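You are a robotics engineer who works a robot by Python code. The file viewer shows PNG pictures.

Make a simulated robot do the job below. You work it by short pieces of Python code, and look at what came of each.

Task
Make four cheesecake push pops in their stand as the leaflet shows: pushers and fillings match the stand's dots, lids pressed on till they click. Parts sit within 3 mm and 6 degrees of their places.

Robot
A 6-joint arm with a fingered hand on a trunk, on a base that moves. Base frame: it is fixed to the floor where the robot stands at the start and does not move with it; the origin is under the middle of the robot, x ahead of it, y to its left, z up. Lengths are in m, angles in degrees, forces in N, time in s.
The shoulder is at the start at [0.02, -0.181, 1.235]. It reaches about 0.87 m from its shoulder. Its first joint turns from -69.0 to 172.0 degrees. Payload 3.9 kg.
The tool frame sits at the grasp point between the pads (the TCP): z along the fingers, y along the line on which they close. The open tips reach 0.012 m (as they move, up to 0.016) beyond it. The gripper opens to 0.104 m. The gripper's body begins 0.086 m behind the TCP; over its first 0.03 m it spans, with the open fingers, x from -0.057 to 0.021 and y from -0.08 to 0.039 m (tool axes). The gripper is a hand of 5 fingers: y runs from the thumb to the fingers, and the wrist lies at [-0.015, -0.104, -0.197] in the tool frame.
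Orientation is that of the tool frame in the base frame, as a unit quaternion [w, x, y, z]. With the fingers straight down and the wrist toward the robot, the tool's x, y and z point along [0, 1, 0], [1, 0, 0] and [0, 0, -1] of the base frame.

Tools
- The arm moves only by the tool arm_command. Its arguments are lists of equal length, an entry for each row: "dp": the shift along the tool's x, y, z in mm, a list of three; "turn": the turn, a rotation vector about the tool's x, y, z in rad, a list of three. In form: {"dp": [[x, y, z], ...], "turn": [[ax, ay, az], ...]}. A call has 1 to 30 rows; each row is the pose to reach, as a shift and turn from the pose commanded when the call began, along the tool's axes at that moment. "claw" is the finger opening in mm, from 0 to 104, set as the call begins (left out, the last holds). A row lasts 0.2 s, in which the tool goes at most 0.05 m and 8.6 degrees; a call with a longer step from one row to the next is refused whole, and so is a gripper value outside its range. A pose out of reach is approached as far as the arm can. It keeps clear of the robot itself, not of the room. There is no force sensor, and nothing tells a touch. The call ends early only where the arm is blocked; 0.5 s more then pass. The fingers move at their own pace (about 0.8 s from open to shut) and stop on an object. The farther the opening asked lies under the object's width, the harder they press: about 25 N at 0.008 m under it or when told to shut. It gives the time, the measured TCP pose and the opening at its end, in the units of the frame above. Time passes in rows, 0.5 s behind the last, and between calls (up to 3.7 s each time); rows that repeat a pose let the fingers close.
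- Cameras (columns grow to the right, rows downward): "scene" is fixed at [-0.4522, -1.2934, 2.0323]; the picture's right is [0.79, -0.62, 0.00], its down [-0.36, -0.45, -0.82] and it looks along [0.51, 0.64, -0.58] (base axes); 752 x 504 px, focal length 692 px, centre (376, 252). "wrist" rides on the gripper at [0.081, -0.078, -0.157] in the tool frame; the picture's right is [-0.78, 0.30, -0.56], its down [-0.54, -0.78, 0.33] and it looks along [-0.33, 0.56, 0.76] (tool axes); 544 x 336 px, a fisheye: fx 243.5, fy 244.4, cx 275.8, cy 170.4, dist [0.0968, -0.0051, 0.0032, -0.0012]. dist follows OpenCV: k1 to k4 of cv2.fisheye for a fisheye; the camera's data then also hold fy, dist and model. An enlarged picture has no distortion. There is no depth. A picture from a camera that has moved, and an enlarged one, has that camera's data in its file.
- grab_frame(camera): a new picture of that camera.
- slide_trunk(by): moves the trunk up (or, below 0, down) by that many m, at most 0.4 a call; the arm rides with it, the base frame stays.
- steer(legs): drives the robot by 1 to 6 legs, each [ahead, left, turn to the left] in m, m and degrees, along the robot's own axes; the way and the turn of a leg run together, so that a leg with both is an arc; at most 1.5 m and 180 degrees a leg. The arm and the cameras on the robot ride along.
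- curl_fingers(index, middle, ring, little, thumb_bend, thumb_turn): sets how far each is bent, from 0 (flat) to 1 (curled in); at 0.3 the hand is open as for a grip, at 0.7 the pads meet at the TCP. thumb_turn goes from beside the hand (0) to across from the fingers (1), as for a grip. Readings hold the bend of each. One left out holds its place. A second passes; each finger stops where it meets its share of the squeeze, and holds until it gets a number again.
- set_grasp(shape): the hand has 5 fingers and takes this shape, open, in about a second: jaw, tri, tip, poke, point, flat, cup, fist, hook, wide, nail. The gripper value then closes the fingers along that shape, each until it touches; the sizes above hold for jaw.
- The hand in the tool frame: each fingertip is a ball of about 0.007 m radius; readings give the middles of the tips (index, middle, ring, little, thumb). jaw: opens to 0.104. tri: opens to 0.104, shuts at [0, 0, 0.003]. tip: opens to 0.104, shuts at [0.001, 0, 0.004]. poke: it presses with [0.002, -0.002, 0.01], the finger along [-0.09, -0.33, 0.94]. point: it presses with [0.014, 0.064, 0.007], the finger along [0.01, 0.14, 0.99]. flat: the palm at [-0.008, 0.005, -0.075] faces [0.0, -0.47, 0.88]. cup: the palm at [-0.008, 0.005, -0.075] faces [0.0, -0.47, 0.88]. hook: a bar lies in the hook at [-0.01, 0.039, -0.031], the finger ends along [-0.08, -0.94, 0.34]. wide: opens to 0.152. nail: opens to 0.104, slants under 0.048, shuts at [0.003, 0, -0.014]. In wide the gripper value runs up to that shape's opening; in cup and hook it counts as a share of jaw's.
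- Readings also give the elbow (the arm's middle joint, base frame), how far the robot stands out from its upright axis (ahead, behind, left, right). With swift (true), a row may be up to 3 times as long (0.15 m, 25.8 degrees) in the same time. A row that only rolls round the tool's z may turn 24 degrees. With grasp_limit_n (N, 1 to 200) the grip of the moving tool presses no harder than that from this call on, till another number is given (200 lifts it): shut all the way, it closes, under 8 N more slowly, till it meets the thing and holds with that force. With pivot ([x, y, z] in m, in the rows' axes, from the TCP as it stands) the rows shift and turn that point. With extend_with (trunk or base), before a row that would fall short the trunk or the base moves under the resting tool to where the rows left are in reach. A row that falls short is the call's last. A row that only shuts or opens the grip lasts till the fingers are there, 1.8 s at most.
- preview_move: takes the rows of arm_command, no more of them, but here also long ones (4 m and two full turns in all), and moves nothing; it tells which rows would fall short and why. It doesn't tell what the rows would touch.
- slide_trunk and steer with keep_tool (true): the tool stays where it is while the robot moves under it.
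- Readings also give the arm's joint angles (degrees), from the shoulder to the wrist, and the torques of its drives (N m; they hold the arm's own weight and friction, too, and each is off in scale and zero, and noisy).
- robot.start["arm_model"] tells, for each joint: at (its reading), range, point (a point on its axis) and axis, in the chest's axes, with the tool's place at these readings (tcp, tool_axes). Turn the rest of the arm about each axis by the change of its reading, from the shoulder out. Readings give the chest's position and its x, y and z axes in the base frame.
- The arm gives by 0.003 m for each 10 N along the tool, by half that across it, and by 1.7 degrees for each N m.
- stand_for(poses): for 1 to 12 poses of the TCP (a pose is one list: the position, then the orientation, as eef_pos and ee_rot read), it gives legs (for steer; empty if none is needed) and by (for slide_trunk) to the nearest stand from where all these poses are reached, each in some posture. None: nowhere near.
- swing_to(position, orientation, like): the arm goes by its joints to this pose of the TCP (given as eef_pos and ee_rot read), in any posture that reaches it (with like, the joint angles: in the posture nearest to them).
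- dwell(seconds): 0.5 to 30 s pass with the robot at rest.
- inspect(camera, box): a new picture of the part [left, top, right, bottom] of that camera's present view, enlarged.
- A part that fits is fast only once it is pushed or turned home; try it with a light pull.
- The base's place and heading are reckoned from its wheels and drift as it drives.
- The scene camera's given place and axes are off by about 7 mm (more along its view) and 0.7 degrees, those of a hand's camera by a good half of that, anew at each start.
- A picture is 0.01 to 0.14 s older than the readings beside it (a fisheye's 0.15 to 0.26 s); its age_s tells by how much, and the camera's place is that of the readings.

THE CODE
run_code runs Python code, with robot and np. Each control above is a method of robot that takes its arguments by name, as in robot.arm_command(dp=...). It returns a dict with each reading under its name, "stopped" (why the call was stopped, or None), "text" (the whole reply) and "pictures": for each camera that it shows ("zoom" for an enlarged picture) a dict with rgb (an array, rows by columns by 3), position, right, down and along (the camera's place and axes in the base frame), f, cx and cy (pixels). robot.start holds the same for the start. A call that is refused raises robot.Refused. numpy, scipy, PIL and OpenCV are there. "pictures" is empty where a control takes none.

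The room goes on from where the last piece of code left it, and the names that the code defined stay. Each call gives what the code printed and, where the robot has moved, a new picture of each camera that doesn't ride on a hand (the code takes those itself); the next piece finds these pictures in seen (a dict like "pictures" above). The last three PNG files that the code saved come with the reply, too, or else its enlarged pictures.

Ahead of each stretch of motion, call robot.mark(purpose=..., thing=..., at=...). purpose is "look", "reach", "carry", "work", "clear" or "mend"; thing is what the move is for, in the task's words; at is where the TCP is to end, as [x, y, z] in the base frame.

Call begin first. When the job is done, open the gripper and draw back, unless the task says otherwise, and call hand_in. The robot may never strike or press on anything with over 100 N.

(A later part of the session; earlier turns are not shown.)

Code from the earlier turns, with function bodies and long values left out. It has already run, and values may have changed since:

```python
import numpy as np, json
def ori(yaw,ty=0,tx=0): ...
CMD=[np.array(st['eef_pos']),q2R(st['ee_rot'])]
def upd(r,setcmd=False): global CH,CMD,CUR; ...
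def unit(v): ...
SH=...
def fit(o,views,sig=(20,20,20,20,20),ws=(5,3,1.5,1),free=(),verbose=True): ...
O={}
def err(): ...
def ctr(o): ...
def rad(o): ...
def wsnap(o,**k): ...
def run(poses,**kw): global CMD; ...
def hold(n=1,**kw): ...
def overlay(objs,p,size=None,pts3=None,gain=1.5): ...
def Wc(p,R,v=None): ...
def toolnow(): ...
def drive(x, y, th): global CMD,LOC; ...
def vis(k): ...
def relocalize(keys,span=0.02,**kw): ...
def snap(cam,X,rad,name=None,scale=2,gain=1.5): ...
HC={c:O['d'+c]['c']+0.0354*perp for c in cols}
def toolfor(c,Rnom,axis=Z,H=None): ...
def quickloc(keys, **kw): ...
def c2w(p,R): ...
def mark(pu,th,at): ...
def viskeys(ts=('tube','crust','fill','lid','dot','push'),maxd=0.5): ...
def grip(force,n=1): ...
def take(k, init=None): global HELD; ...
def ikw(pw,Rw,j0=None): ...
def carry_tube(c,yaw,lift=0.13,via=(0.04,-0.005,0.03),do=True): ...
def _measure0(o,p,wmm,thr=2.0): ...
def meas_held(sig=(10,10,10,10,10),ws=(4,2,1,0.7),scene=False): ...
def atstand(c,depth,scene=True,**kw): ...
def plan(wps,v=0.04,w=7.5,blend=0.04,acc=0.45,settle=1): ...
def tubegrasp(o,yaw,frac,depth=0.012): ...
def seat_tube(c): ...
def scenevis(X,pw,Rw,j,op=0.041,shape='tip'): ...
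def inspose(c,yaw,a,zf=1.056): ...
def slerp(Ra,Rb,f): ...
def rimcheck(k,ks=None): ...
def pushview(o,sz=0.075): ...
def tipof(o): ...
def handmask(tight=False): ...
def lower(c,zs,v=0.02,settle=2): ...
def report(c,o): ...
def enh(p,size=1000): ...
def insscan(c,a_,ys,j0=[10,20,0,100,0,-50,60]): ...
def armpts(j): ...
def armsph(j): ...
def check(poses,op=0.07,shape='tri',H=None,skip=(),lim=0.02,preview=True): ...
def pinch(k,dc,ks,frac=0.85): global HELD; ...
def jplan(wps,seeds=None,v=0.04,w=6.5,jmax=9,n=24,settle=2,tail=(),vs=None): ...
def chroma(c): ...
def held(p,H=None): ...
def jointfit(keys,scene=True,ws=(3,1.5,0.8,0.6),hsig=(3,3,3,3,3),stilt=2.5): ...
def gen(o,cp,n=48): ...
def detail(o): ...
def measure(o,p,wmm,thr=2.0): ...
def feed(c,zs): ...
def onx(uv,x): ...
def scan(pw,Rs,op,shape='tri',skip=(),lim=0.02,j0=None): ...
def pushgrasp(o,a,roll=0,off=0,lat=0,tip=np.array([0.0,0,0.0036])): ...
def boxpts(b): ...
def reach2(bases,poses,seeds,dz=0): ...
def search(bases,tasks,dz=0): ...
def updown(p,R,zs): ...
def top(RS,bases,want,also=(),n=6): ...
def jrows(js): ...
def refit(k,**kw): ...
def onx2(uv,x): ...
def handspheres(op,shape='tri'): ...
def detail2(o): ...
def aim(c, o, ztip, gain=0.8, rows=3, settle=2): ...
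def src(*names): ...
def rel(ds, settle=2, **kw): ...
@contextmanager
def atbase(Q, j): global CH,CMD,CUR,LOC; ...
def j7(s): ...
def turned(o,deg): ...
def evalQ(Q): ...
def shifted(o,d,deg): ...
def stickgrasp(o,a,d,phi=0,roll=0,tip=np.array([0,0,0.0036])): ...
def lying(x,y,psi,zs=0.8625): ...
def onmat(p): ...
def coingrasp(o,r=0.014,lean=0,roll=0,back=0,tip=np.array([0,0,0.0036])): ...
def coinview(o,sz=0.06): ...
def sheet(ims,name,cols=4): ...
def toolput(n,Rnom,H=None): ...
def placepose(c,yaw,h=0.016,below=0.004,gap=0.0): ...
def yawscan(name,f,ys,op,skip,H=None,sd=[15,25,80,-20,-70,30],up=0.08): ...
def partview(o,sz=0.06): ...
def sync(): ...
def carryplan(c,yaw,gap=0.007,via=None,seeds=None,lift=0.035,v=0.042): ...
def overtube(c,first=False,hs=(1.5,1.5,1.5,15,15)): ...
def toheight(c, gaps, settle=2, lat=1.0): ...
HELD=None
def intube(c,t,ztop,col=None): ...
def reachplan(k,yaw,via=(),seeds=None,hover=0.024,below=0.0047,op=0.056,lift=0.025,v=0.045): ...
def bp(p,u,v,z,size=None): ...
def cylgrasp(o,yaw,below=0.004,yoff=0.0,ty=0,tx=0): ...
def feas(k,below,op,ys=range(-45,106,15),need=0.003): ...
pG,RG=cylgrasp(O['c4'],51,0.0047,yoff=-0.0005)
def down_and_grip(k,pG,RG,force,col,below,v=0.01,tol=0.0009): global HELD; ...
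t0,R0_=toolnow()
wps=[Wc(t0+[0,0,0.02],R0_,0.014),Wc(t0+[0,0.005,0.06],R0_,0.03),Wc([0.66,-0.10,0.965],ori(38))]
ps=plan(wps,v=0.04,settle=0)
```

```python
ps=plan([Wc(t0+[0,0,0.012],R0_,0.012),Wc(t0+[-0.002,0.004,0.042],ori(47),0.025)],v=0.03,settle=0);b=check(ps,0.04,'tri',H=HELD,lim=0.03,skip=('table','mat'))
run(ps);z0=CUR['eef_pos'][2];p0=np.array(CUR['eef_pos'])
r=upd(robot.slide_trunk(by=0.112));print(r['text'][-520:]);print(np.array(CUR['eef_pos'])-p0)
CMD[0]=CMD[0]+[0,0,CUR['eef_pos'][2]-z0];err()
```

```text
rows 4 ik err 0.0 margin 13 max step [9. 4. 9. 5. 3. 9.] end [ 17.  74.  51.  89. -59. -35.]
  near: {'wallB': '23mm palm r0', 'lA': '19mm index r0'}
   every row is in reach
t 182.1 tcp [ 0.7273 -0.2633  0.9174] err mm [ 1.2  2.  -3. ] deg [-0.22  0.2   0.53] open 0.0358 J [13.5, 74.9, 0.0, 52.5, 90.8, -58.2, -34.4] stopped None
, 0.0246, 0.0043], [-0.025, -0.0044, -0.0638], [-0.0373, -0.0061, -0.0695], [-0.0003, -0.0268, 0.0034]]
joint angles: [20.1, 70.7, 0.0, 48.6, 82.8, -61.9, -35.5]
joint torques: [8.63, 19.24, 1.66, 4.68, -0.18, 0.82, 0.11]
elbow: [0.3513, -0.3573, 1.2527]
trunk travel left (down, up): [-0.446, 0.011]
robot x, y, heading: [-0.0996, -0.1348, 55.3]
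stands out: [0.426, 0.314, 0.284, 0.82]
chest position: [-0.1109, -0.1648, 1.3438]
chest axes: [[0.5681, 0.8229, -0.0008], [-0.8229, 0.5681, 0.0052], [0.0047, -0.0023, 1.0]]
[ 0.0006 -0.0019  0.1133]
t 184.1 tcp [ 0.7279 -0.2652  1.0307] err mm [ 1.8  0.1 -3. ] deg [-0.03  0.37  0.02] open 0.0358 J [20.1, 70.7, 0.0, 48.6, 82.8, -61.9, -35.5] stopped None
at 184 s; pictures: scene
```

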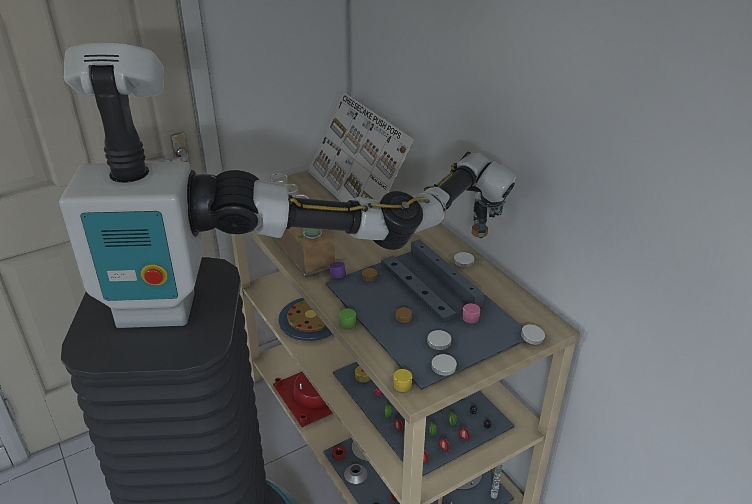

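```python
sync();o,ph=meas_held(scene=False,sig=(2,2,2,30,30),ws=(3,1.5,0.8,0.5))
def carryplan(c,yaw,gap=0.007,via=None,seeds=None,lift=0.035,v=0.042):
    h=SH[HELD['t']]['h'];tc_=O['T'+c]['c'];t0,R0_=toolnow()
    pI,RI=toolfor(tc_+[0,0,0.001+h+gap],ori(yaw))
    wps=([Wc(t0+[0,0,lift],R0_,0.02)] if lift else [])+[Wc(np.array(p_),slerp(R0_,RI,f)) for p_,f in (via or [])]+[Wc(pI+[0,0,0.022],RI)]
    ps=jplan(wps,seeds,v=v,w=7.5,tail=[Wc(pI,RI,0.013)]);check(ps,0.04,'tri',H=HELD,lim=0.03,skip=('table','mat'));return ps,pI,RI
ps,pI,RI=carryplan('yellow',28,gap=0.005,lift=0,seeds=[j7([36,-4,89,-18,-90,20])]);print(np.round([c2w(*q)[0] for q in ps[::2]],3))
```

```text
held [ 0.727  -0.278   1.0348] axis [0.016 0.002 1.   ] inl ['29/54 0.02'] {}
held in tool [ 1.33 -0.02 -0.99] [-0.0055  0.0077 -1.    ]
rows 21 ik err 0.0 margin 17 max step [1. 5. 3. 7. 2. 4.] end [ 36.  -5.  89. -22. -90.  22.]
  near: {'wallB': '29mm palm r0', 'lowbar': '29mm held r6', 'highbar': '2mm held r5', 'stand': '18mm held r12', 'Tpink': '25mm index r18', 'Tyellow': '-8mm held r14', 'Tpurple': '-5mm thumb r14'}
   every row is in reach
[[ 0.722 -0.267  1.021]
 [ 0.693 -0.21   0.974]
 [ 0.661 -0.144  0.94 ]
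 [ 0.627 -0.072  0.925]
 [ 0.592  0.001  0.929]
 [ 0.555  0.069  0.952]
 [ 0.515  0.128  0.991]
 [ 0.472  0.174  1.042]
 [ 0.442  0.195  1.078]
 [ 0.441  0.196  1.061]
 [ 0.441  0.196  1.061]]
at 184 s; pictures: scene, 927_zoom.png, 928_zoom.png
```

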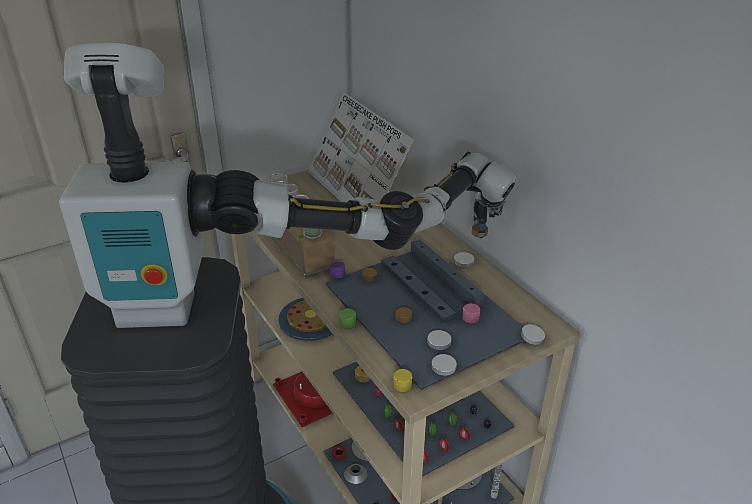

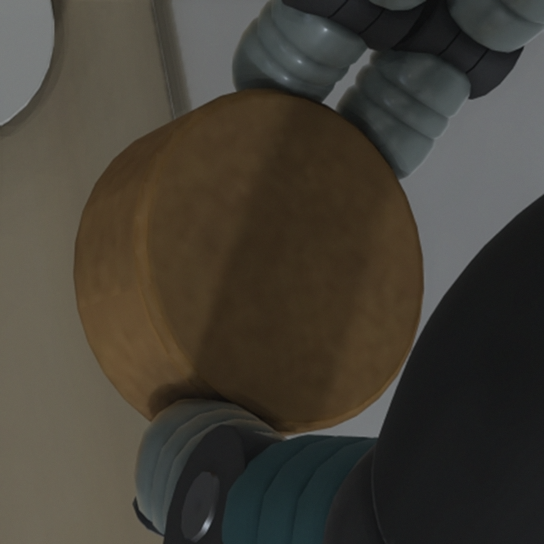

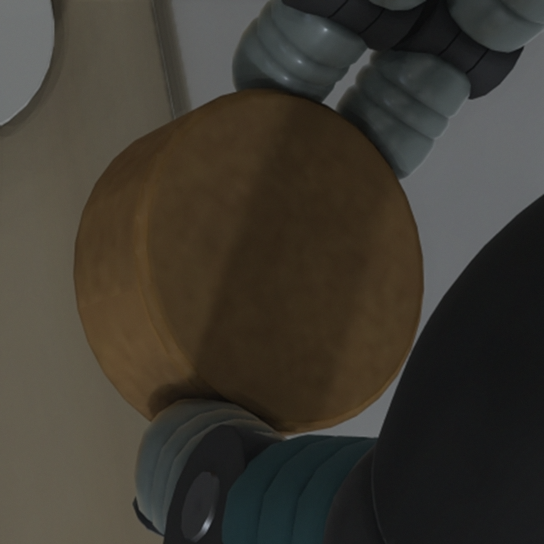

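```python
ps,pI,RI=carryplan('yellow',28,gap=0.005,lift=0,via=[([0.69,-0.10,1.035],0.5),([0.61,0.07,1.055],0.8),([0.51,0.165,1.08],0.95)]);print(np.round([c2w(*q)[0] for q in ps[::2]],3))
```

```text
rows 21 ik err 0.0 margin 17 max step [4. 6. 6. 8. 4. 9.] end [ 36.  -5.  89. -22. -90.  22.]
  near: {'wallB': '27mm palm r0', 'Tpink': '25mm index r18', 'Tyellow': '5mm held r18', 'Tpurple': '24mm held r18'}
   every row is in reach
[[ 0.728 -0.265  1.037]
 [ 0.719 -0.2    1.044]
 [ 0.699 -0.125  1.04 ]
 [ 0.677 -0.062  1.031]
 [ 0.646  0.011  1.042]
 [ 0.604  0.078  1.056]
 [ 0.549  0.135  1.071]
 [ 0.484  0.179  1.083]
 [ 0.442  0.195  1.078]
 [ 0.441  0.196  1.061]
 [ 0.441  0.196  1.061]]
at 184 s; pictures: scene
```

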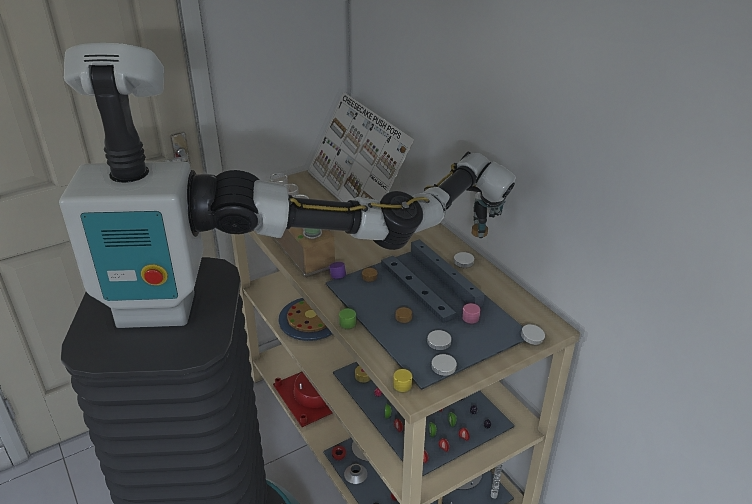

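```python
run(ps);o,d=overtube('yellow',True)
```

```text
t 189.1 tcp [0.432  0.2052 1.0574] err mm [-1.1 -0.2 -3.2] deg [ 0.19 -0.07  0.55] open 0.0356 J [35.5, -5.3, 0.0, 89.4, -21.1, -90.4, 21.3] stopped None
coarse [-0.005  0.001  0.   ]
loc shift mm [2.  0.5 1.2] mrad [-1.3 -0.8 -2.4] tool [0.4376 0.1948 1.0583] dpink:24/24 dyellow:24/24 dpurple:24/24 Tpink:79/83 Tyellow:48/58 Tpurple:59/67
  off plan mm [-0.   -0.05 -0.03] deg [ 0.02 -0.    0.01]
joint: tool [0.4376 0.1947 1.0583] dpink:24/24(0.05) dyellow:24/24(0.04) dpurple:24/24(0.03) Tpink:80/84(0.05) Tyellow:48/57(0.13) Tpurple:61/67(0.05) held:29/29(0.05) held:22/26(0.14)
  held in tool [ 0.92 -0.57 -0.44] [-0.0313 -0.0458 -0.9985] world axis [-0.0336 -0.0507  0.9981]
bottom - rim top (mm) [-3.49 -0.72  2.04] tilt deg [-1.9 -2.9]
at 189 s; pictures: scene, b.png
```

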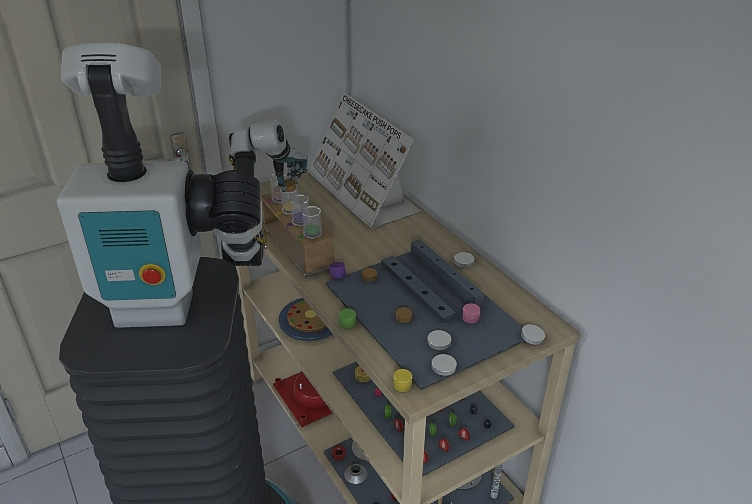

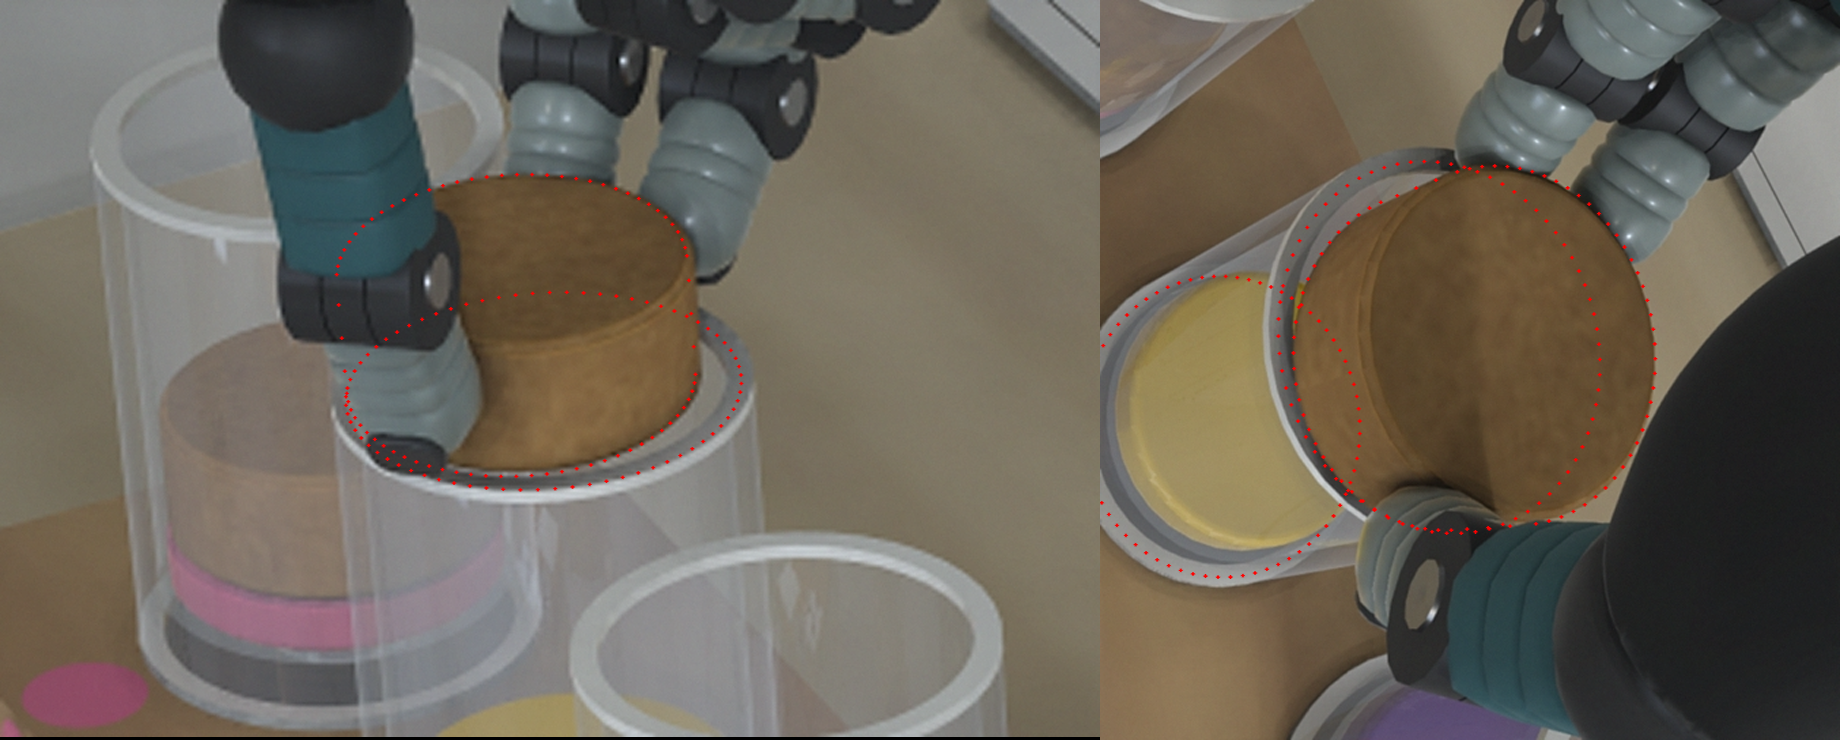

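```python
HELD['a']=unit(0.6*HELD['a']+0.4*np.array([-0.0055,0.0077,-1]))
toheight('yellow',[0.0025,0.002],lat=0.85)
o,d=overtube('yellow',hs=(1,1,1,8,8))
```

```text
t 190.0 tcp [0.436  0.2064 1.0573] err mm [-0.6 -0.4 -3.3] deg [-0.02 -0.1   0.39] open 0.0356 J [37.3, -5.0, 0.0, 86.8, -21.2, -91.7, 20.9] stopped None
  off plan mm [0.98 0.5  0.42] deg [-0.14 -0.19 -0.  ]
joint: tool [0.4421 0.1966 1.0587] dpink:24/24(0.03) dyellow:24/24(0.04) dpurple:24/24(0.03) Tpink:80/80(0.05) Tyellow:49/52(0.12) Tpurple:65/69(0.05) held:20/20(0.04) held:34/35(0.05)
  held in tool [ 0.79 -0.45 -0.18] [-0.0345 -0.0306 -0.9989] world axis [-0.0023 -0.0122  0.9999]
bottom - rim top (mm) [0.64 0.49 2.14] tilt deg [-0.1 -0.7]
at 190 s; pictures: scene, b.png
```

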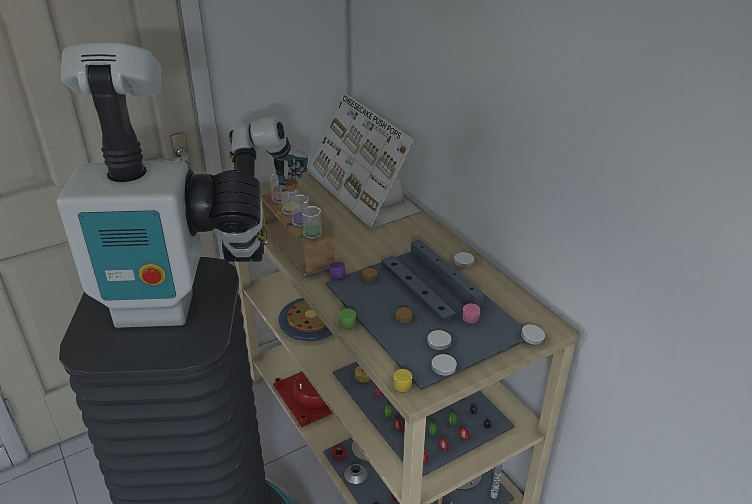

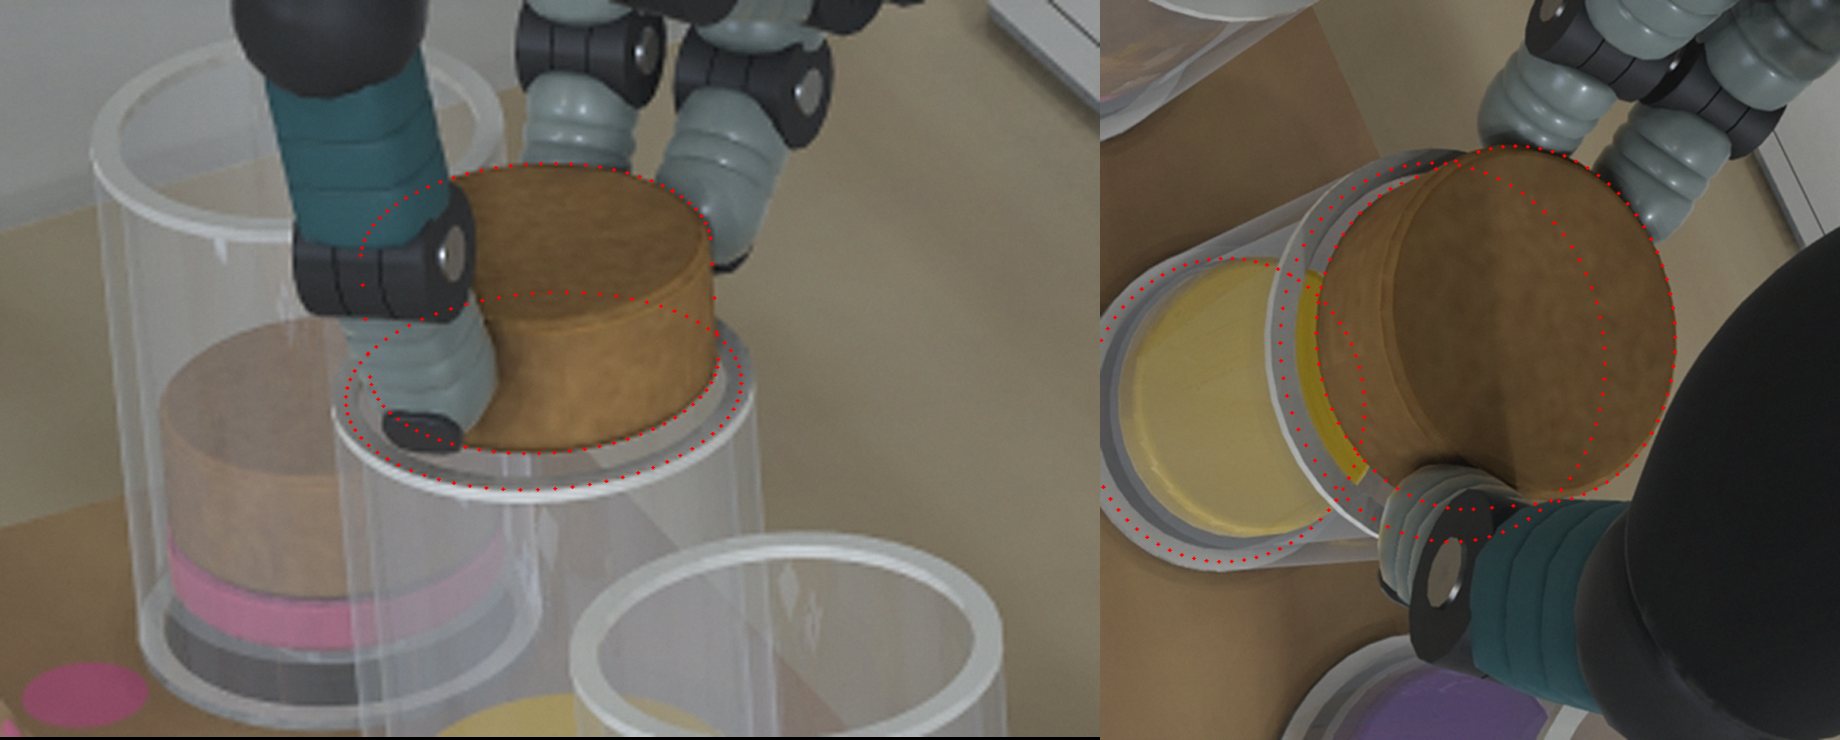

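```python
rel([[-0.0001,-0.0001,-0.003],[-0.0001,-0.0001,-0.006]],settle=2)
def inmouth(c):
    quickloc(viskeys(maxd=0.42));t,R=toolnow();o=dict(t=HELD['t'],c=t+R@HELD['c'],a=R@HELD['a']);tc_=O['T'+c]['c']
    print('bottom - rim top (mm)',np.round((o['c']-o['a']*SH[o['t']]['h']-tc_-[0,0,0.001])*1e3,2))
    X=tc_+[0,0,0.006];ps_=snap('scene',X,0.04);pw=snap('wrist',X,0.045)
    sheet([overlay([o],ps_,1100),overlay([o],pw,740)],'b.png',2)
inmouth('yellow')
```

```text
t 190.9 tcp [0.4372 0.2064 1.0513] err mm [ 0.7 -0.3 -3.3] deg [ 0.07 -0.16  0.49] open 0.0356 J [36.8, -4.8, 0.0, 86.4, -21.0, -90.8, 21.2] stopped None
loc shift mm [0.5 0.5 0.1] mrad [-0.2 -1.4  1.8] tool [0.4428 0.1964 1.0528] dpink:24/24 dyellow:24/24 dpurple:24/24 Tpink:80/84 Tyellow:52/57 Tpurple:62/68
  off plan mm [ 0.81 -0.08  0.19] deg [-0.02  0.06 -0.02]
bottom - rim top (mm) [ 1.34  0.31 -3.67]
at 191 s; pictures: scene, b.png
```

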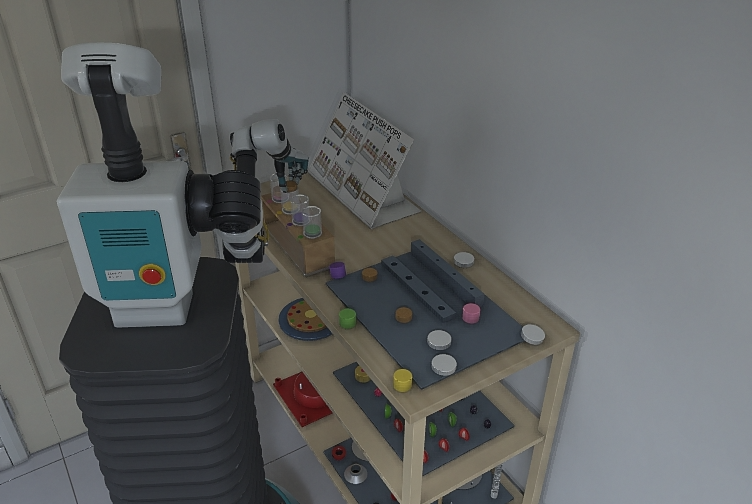

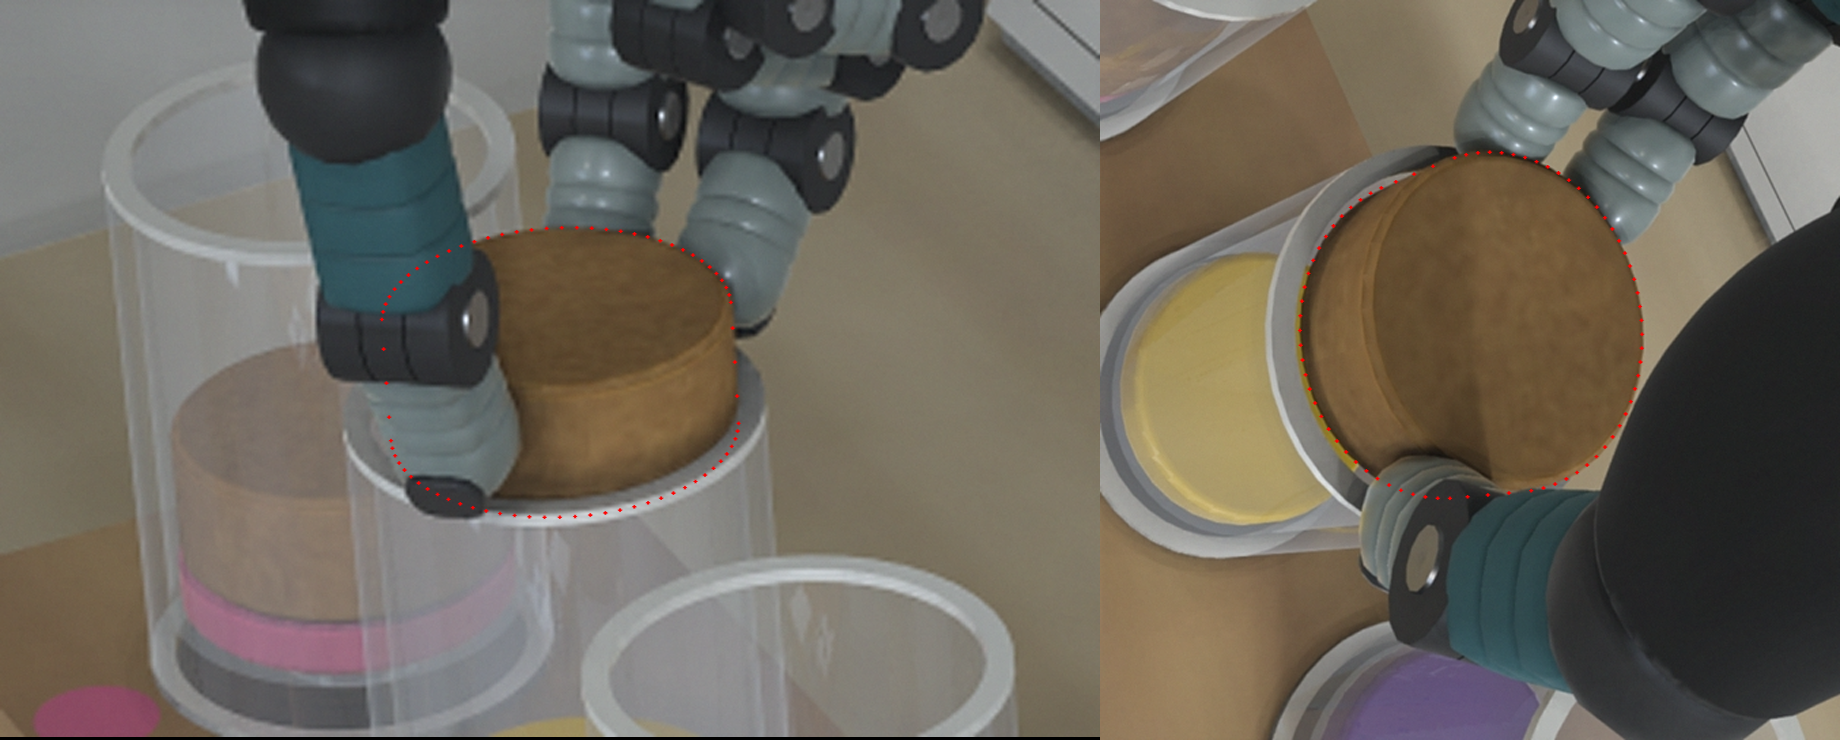

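```python
mark('clear','crust',toolnow()[0])
hold(2,claw=56);HELD=None
o=intube('yellow','crust',1.001,'crust')
```

```text
t 192.6 tcp [0.4371 0.2064 1.0514] err mm [ 0.6 -0.3 -3.2] deg [ 0.07 -0.16  0.49] open 0.0566 J [36.8, -4.8, 0.0, 86.4, -21.0, -90.9, 21.2] stopped None
loc shift mm [-0.1  0.2  0.1] mrad [-0.5 -1.6 -0.2] tool [0.4428 0.1964 1.053 ] dpink:24/24 dyellow:24/24 dpurple:24/24 Tpink:81/83 Tyellow:42/77 Tpurple:57/60
  off plan mm [0.06 0.   0.15] deg [-0.02 -0.02 -0.01]
crust [0.4407 0.1969 1.0015] axis [-0.019 -0.019  1.   ] inl ['20/54 0.05', '37/54 0.06'] {}
top z 1.0015 off axis [0.1 0.1] tilt [-1.1 -1.1]
at 193 s; pictures: scene, b.png
```

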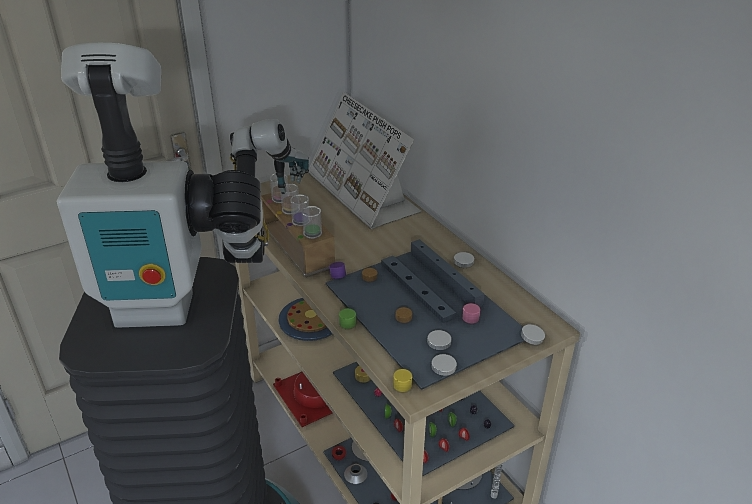

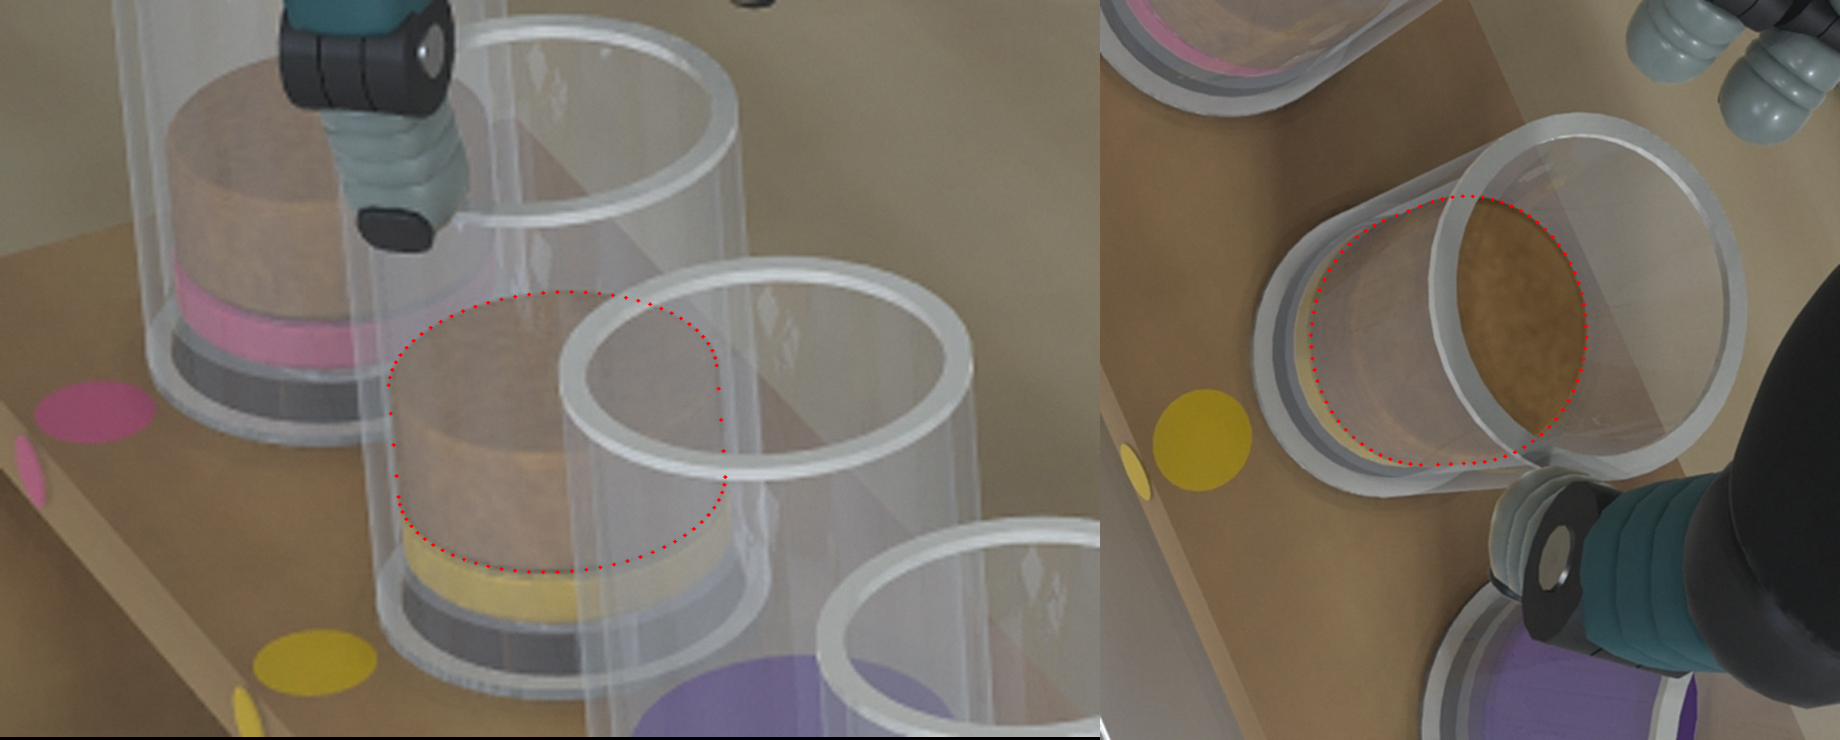

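```python
SH['crust']['h']=0.0163
def retube(cs,**kw):
    for c in cs:
        k='T'+c;vs=[wsnap(O[k]) if vis(k) else None,snap('scene',ctr(O[k]),rad(O[k])+0.005)];o_=fit(O[k],vs,sig=(1.5,1.5,0.3,2,2),ws=(2,1,0.6),verbose=False)
        print(k,'moved',np.round((o_['c']-O[k]['c'])*1e3,2),'off hole',np.round((o_['c']-HC[c])[:2]*1e3,1));O[k]=o_
quickloc(['dpink','dyellow','dpurple','Tpink','Tpurple']);retube(['yellow'])
Q2=(-0.20,-0.08,46)
with atbase(Q2,j7([20,20,80,0,-70,30])):
    for k in('c1','c2'): yawscan(k,lambda y:cylgrasp(O[k],y),range(-15,76,15),0.054,(k,'table','mat'))
    yawscan('fp',lambda y:cylgrasp(O['fp'],y,0.006),[-40,-30,-20,-10,0,70,80],0.052,('fp','table','mat'))
    for c in('pink','purple','green'): yawscan(c,lambda y:placepose(c,y),range(0,76,15),0.056,('T'+c,),up=0.04)
```

```text
loc shift mm [-0.1  0.2  0.2] mrad [-0.7 -1.4 -0.2] tool [0.4429 0.1965 1.053 ] dpink:24/24 dyellow:24/24 dpurple:24/24 Tpink:80/83 Tpurple:59/61
  off plan mm [0.03 0.02 0.03] deg [-0.01  0.01  0.  ]
Tyellow moved [ 0.59  0.2  -0.14] off hole [ 0.3 -1.3]
c2 -15 m25 [15, 27, 76, -5, -71, 59] {} vis [18.]
c2 0 m29 [11, 31, 80, 5, -65, 46] {} vis [14.]
c2 15 m34 [8, 36, 81, 17, -58, 31] {} vis [10.]
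c2 30 m38 [7, 40, 81, 32, -54, 13] {} vis [2.]
c2 45 m41 [9, 43, 78, 48, -54, -9] {} vis [-7.]
c2 60 m43 [14, 45, 72, 62, -58, -32] {} vis [-5.]
c2 75 m42 [21, 44, 62, 70, -67, -54] {} vis [4.]
fp -40 m11 [27, 50, 31, 13, -50, 59] {'lowbar': '4 thumb'} vis [10.]
fp -30 m17 [20, 52, 37, 22, -47, 50] {'lowbar': '7 thumb'} vis [14.]
fp -20 m20 [16, 54, 40, 31, -44, 38] {} vis [16.]
fp -10 m20 [15, 56, 40, 42, -40, 22] {'highbar': '7 index'} vis [14.]
fp 0 m15 [18, 57, 35, 54, -39, 2] {'highbar': '0 index'} vis [11.]
pink 0 m14 [62, -7, 34, -32, -74, 54] {} vis [16.]
pink 15 m18 [58, -5, 45, -24, -72, 36] {} vis [12.]
pink 30 m20 [56, -3, 50, -13, -71, 18] {} vis [6.]
pink 45 m23 [56, 0, 52, -1, -72, 1] {} vis [-1.]
pink 60 m26 [58, 3, 50, 12, -73, -16] {'Tyellow': '11 thumb'} vis [-8.]
pink 75 m22 [63, 5, 42, 23, -74, -33] {'Tyellow': '7 thumb'} vis [-1.]
purple 0 m18 [39, 1, 82, -24, -92, 38] {} vis [16.]
purple 15 m19 [36, 5, 87, -13, -90, 25] {} vis [11.]
purple 30 m20 [35, 9, 90, -1, -89, 13] {} vis [6.]
purple 45 m20 [35, 13, 91, 13, -89, 1] {'Tyellow': '10 index'} vis [-2.]
purple 60 m20 [36, 17, 90, 26, -90, -11] {'Tyellow': '7 index', 'Tgreen': '11 thumb'} vis [-8.]
purple 75 m19 [39, 21, 85, 37, -91, -25] {'Tyellow': '8 index', 'Tgreen': '7 thumb'} vis [-0.]
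green 0 m11 [30, 9, 97, -16, -98, 37] {} vis [15.]
green 15 m13 [27, 14, 101, -4, -96, 27] {} vis [11.]
green 30 m16 [25, 20, 104, 10, -93, 17] {} vis [5.]
green 45 m19 [25, 26, 104, 25, -91, 7] {} vis [-3.]
green 60 m21 [25, 31, 102, 39, -89, -5] {'Tpurple': '9 index'} vis [-8.]
green 75 m21 [28, 34, 98, 51, -90, -19] {'Tpurple': '9 index'} vis [-20.]
at 193 s; pictures: 987_zoom.png, 988_zoom.png, 989_zoom.png
```

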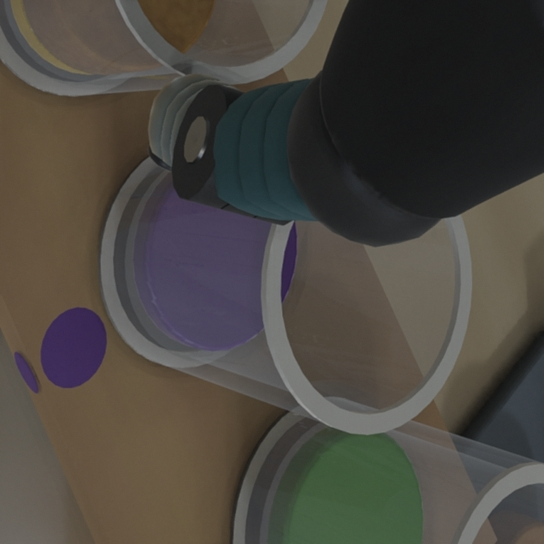

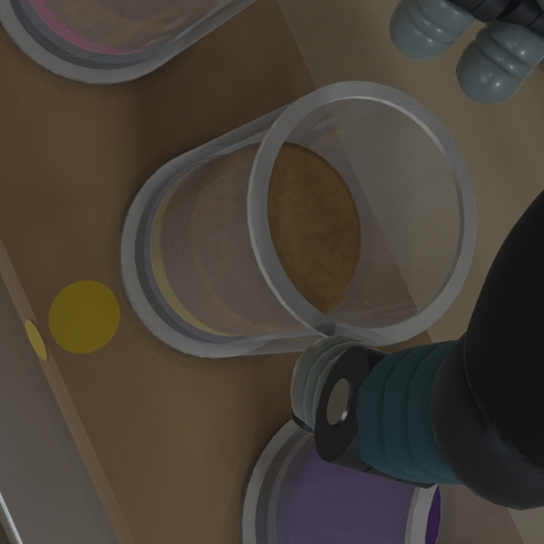

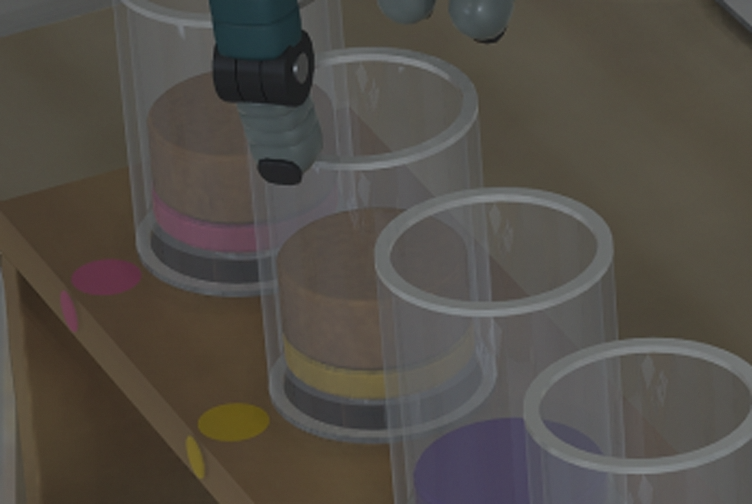

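```python
for Q in((-0.20,-0.08,46),(-0.19,-0.06,42),(-0.18,-0.05,40)):
  with atbase(Q,j7([20,20,80,0,-70,30])):
    print(Q);yawscan('c1',lambda y:cylgrasp(O['c1'],y),range(-45,106,15),0.054,('c1','table','mat'),up=0.07)
    yawscan('fp',lambda y:cylgrasp(O['fp'],y,0.006),[-20],0.052,('fp','table','mat'))
    yawscan('pink',lambda y:placepose('pink',y),[30],0.056,('Tpink',),up=0.06);yawscan('green',lambda y:placepose('green',y),[30],0.056,('Tgreen',),up=0.05)
```

```text
(-0.2, -0.08, 46)
c1 -45 m34 [-11, 50, 88, 13, -80, 97] {} vis [8.]
c1 75 m7 [-10, 69, 63, 114, -55, -74] {} vis [6.]
c1 90 m30 [6, 63, 50, 102, -74, -89] {} vis [12.]
c1 105 m2 [35, 55, 22, 78, -91, -113] {} vis [16.]
fp -20 m20 [16, 54, 40, 31, -44, 38] {} vis [16.]
pink 30 m20 [56, -3, 50, -13, -71, 18] {} vis [6.]
green 30 m14 [25, 20, 104, 10, -93, 17] {} vis [5.]
(-0.19, -0.06, 42)
c1 -45 m29 [-7, 46, 87, 9, -80, 92] {} vis [8.]
c1 75 m36 [-3, 65, 62, 106, -60, -73] {} vis [6.]
c1 90 m29 [13, 59, 49, 96, -78, -90] {} vis [12.]
fp -20 m18 [22, 51, 38, 28, -44, 33] {} vis [16.]
pink 30 m16 [54, -7, 54, -14, -73, 16] {} vis [6.]
green 30 m13 [26, 15, 105, 8, -95, 13] {} vis [5.]
(-0.18, -0.05, 40)
c1 -45 m28 [-7, 45, 88, 8, -80, 90] {} vis [8.]
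c1 -30 m32 [-14, 51, 92, 13, -68, 83] {} vis [10.]
c1 75 m40 [-3, 64, 64, 104, -61, -73] {} vis [6.]
c1 90 m31 [13, 58, 51, 95, -79, -90] {} vis [12.]
c1 105 m2 [40, 51, 22, 72, -93, -115] {} vis [16.]
fp -20 m20 [22, 51, 40, 28, -45, 33] {} vis [16.]
pink 30 m14 [52, -9, 57, -15, -74, 15] {} vis [6.]
green 30 m12 [26, 13, 106, 7, -96, 11] {} vis [5.]
at 193 s; pictures: none, as the robot has not moved
```

```python
Q2=(-0.19,-0.055,41)
mark('reach','crust',O['c2']['c'])
t0,R0_=toolnow()
ps=plan([Wc(t0+[0,0,0.02],R0_,0.02),Wc(t0+[0.025,-0.01,0.05],R0_)],v=0.03,settle=0);check(ps,0.056,'tri',lim=0.02)
run(ps)
r=drive(*Q2);print(r['stopped'],toolnow()[0])
ks=viskeys(maxd=0.42);print(ks)
V=relocalize(ks,span=0.02);V=relocalize(viskeys(maxd=0.42),span=0.004)
pw=snap('wrist',O['Tpurple']['c']-[0,0,0.04],0.12);sheet([overlay([O[k] for k in ks],pw,900)],'b.png')
```

```text
rows 4 ik err 0.0 margin 18 max step [2. 2. 0. 2. 2. 1.] end [ 43.  -1.  87. -17. -97.  20.]
  near: {'Tyellow': '9mm index r0'}
   every row is in reach
t 193.8 tcp [0.4608 0.197  1.1027] err mm [-0.8 -0.1 -1.9] deg [-0.3   0.33  0.55] open 0.0566 J [43.0, -1.0, 0.0, 86.4, -17.1, -97.2, 19.2] stopped None
leg [-0.0012  0.1237] -13.466499787348418
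base [-0.1963 -0.0579 41.9   ]
t 195.6 tcp [0.4317 0.1355 1.1017] err mm [ 5.1  0.6 -2.9] deg [-0.21  0.17  0.08] open 0.0566 J [43.0, -1.1, 0.0, 86.4, -17.3, -97.1, 19.2] stopped None
None [0.4322 0.1249 1.1046]
['dpink', 'dyellow', 'dpurple', 'dgreen', 'Tpink', 'Tyellow', 'Tpurple', 'Tgreen']
coarse [-0.003  0.001  0.   ]
loc shift mm [ 1.5 -2.   0.3] mrad [ 0.8  2.3 -3.4] tool [0.4375 0.123  1.1029] dpink:24/24 dyellow:24/24 dpurple:24/24 dgreen:24/24 Tpink:77/84 Tyellow:78/81 Tpurple:79/88 Tgreen:55/58
coarse [0.001 0.002 0.   ]
loc shift mm [ 1.5 -2.3  0.3] mrad [ 1.7  2.1 -3.1] tool [0.4375 0.1229 1.1029] dpink:24/24 dyellow:24/24 dpurple:24/24 dgreen:24/24 Tpink:81/83 Tyellow:76/78 Tpurple:83/89 Tgreen:54/57
at 196 s; pictures: scene, b.png
```

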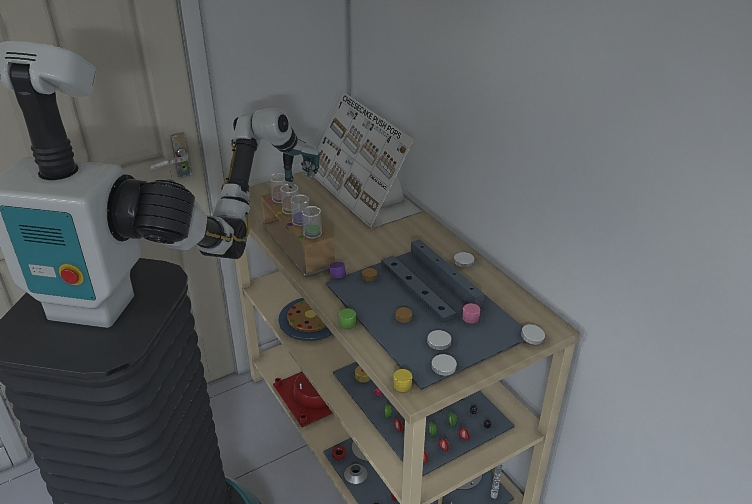

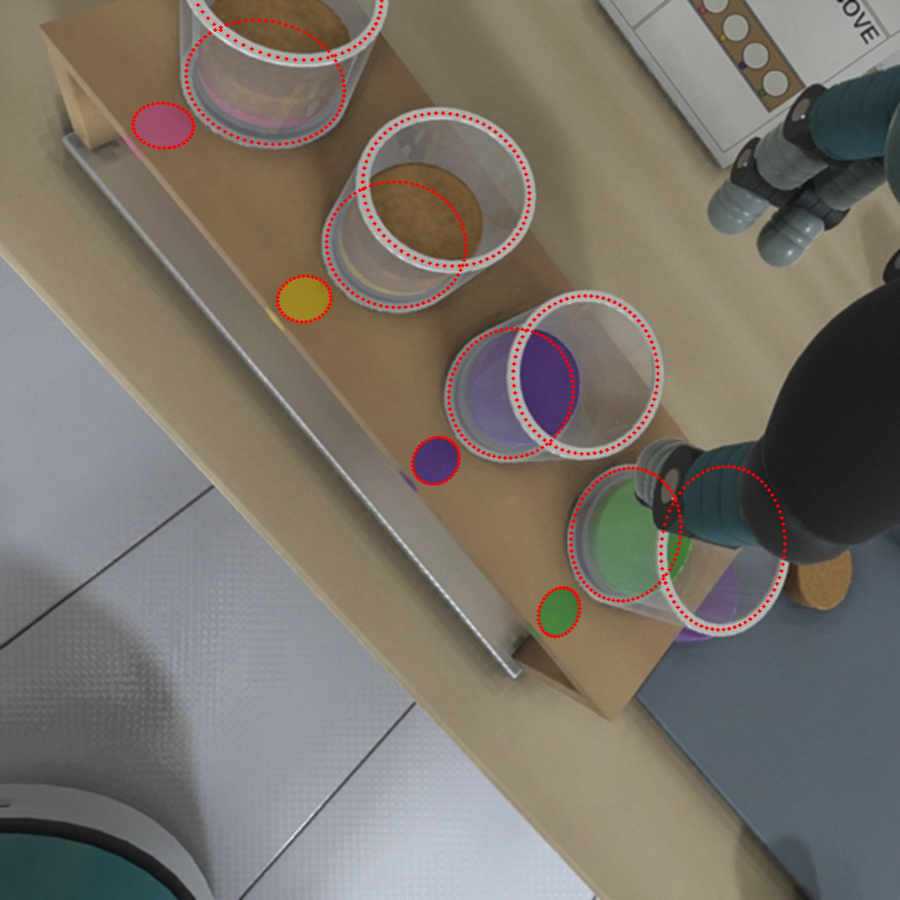

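```python
def reachplan(k,yaw,via=(),seeds=None,hover=0.02,below=0.0047,op=0.056,lift=0.025,v=0.045,o=None,**kw):
    pG,RG=cylgrasp(o or O[k],yaw,below,**kw);t0,R0_=toolnow();ax=-RG[:,2]
    wps=([Wc(t0+[0,0,lift],R0_,0.025)] if lift else [])+[Wc(np.array(p_),slerp(R0_,RG,f)) for p_,f in via]+[Wc(pG+ax*(hover+0.035),RG)]
    ps=jplan(wps,seeds,v=v,w=7.5,tail=[Wc(pG+ax*hover,RG,0.022)]);check(ps,op,'tri',lim=0.03,skip=('table','mat'));return ps,pG,RG
ps,pG,RG=reachplan('c2',20,via=[([0.47,0.0,1.075],0.5),([0.495,-0.08,1.0],0.9)],lift=0)
```

```text
rows 13 ik err 0.0 margin 18 max step [5. 7. 5. 8. 8. 1.] end [ 11.  33.  85.  21. -62.  21.]
  near: {'lowbar': '24mm middle r10', 'c2': '14mm thumb r10'}
   every row is in reach
at 196 s; pictures: scene
```

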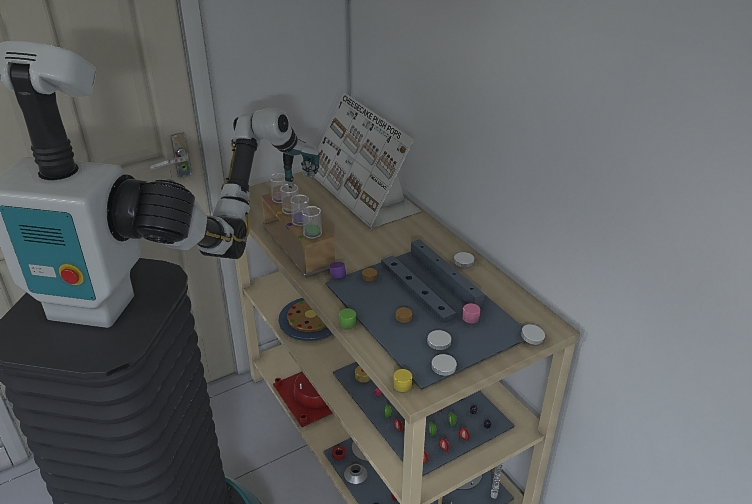

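```python
run(ps,claw=54)
V=relocalize(viskeys(maxd=0.35),span=0.006)
print('hover off',np.round((toolnow()[0]-pG)*1e3,1))
o=down_and_grip('c2',pG,RG,5,'crust',0.0047)
```

```text
t 198.2 tcp [ 0.4963 -0.086   0.906 ] err mm [ 5.9 -1.2 -1.6] deg [-0.16  0.28 -0.05] open 0.0534 J [11.3, 33.1, 0.0, 85.5, 20.2, -62.4, 20.7] stopped None
coarse [ 0.003 -0.005  0.   ]
loc shift mm [-2.8  4.4  0.1] mrad [ 0.1 -0.3  1.4] tool [ 0.4966 -0.0963  0.9073] c2:48/49 fv:62/62
hover off [-0.9  1.7 21.5]
t 199.5 tcp [ 0.4971 -0.0886  0.884 ] err mm [ 5.8 -2.1 -2.2] deg [0.02 0.34 0.19] open 0.0534 J [11.1, 31.9, 0.0, 82.2, 19.9, -59.0, 19.0] stopped None
loc shift mm [1.  0.8 0. ] mrad [ 0.3 -0.1  0.8] tool [ 0.4965 -0.0979  0.8859] c2:47/47 fv:61/62
  off plan mm [-1.    0.02 -0.02] deg [ 0.17 -0.03  0.33]
left to go mm [ 1. -0.  0.]
t 201.3 tcp [ 0.4971 -0.0888  0.884 ] err mm [ 5.8 -2.3 -2.2] deg [0.02 0.34 0.19] open 0.036 J [11.1, 31.9, 0.0, 82.2, 19.8, -59.0, 19.0] stopped None
held [ 0.4959 -0.0983  0.8872] axis [-0.007 -0.001  1.   ] inl ['25/56 0.06', '36/56 0.05'] {}
held in tool [-0.15 -0.71 -1.34] [ 0.0035 -0.0056 -1.    ]
tips rel. top centre (tool x, y, down) [[8.9, 24.6, 5.4], [-9.6, 24.4, 5.1], [-0.4, -27.2, 4.6]]
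at 201 s; pictures: scene, b.png
```

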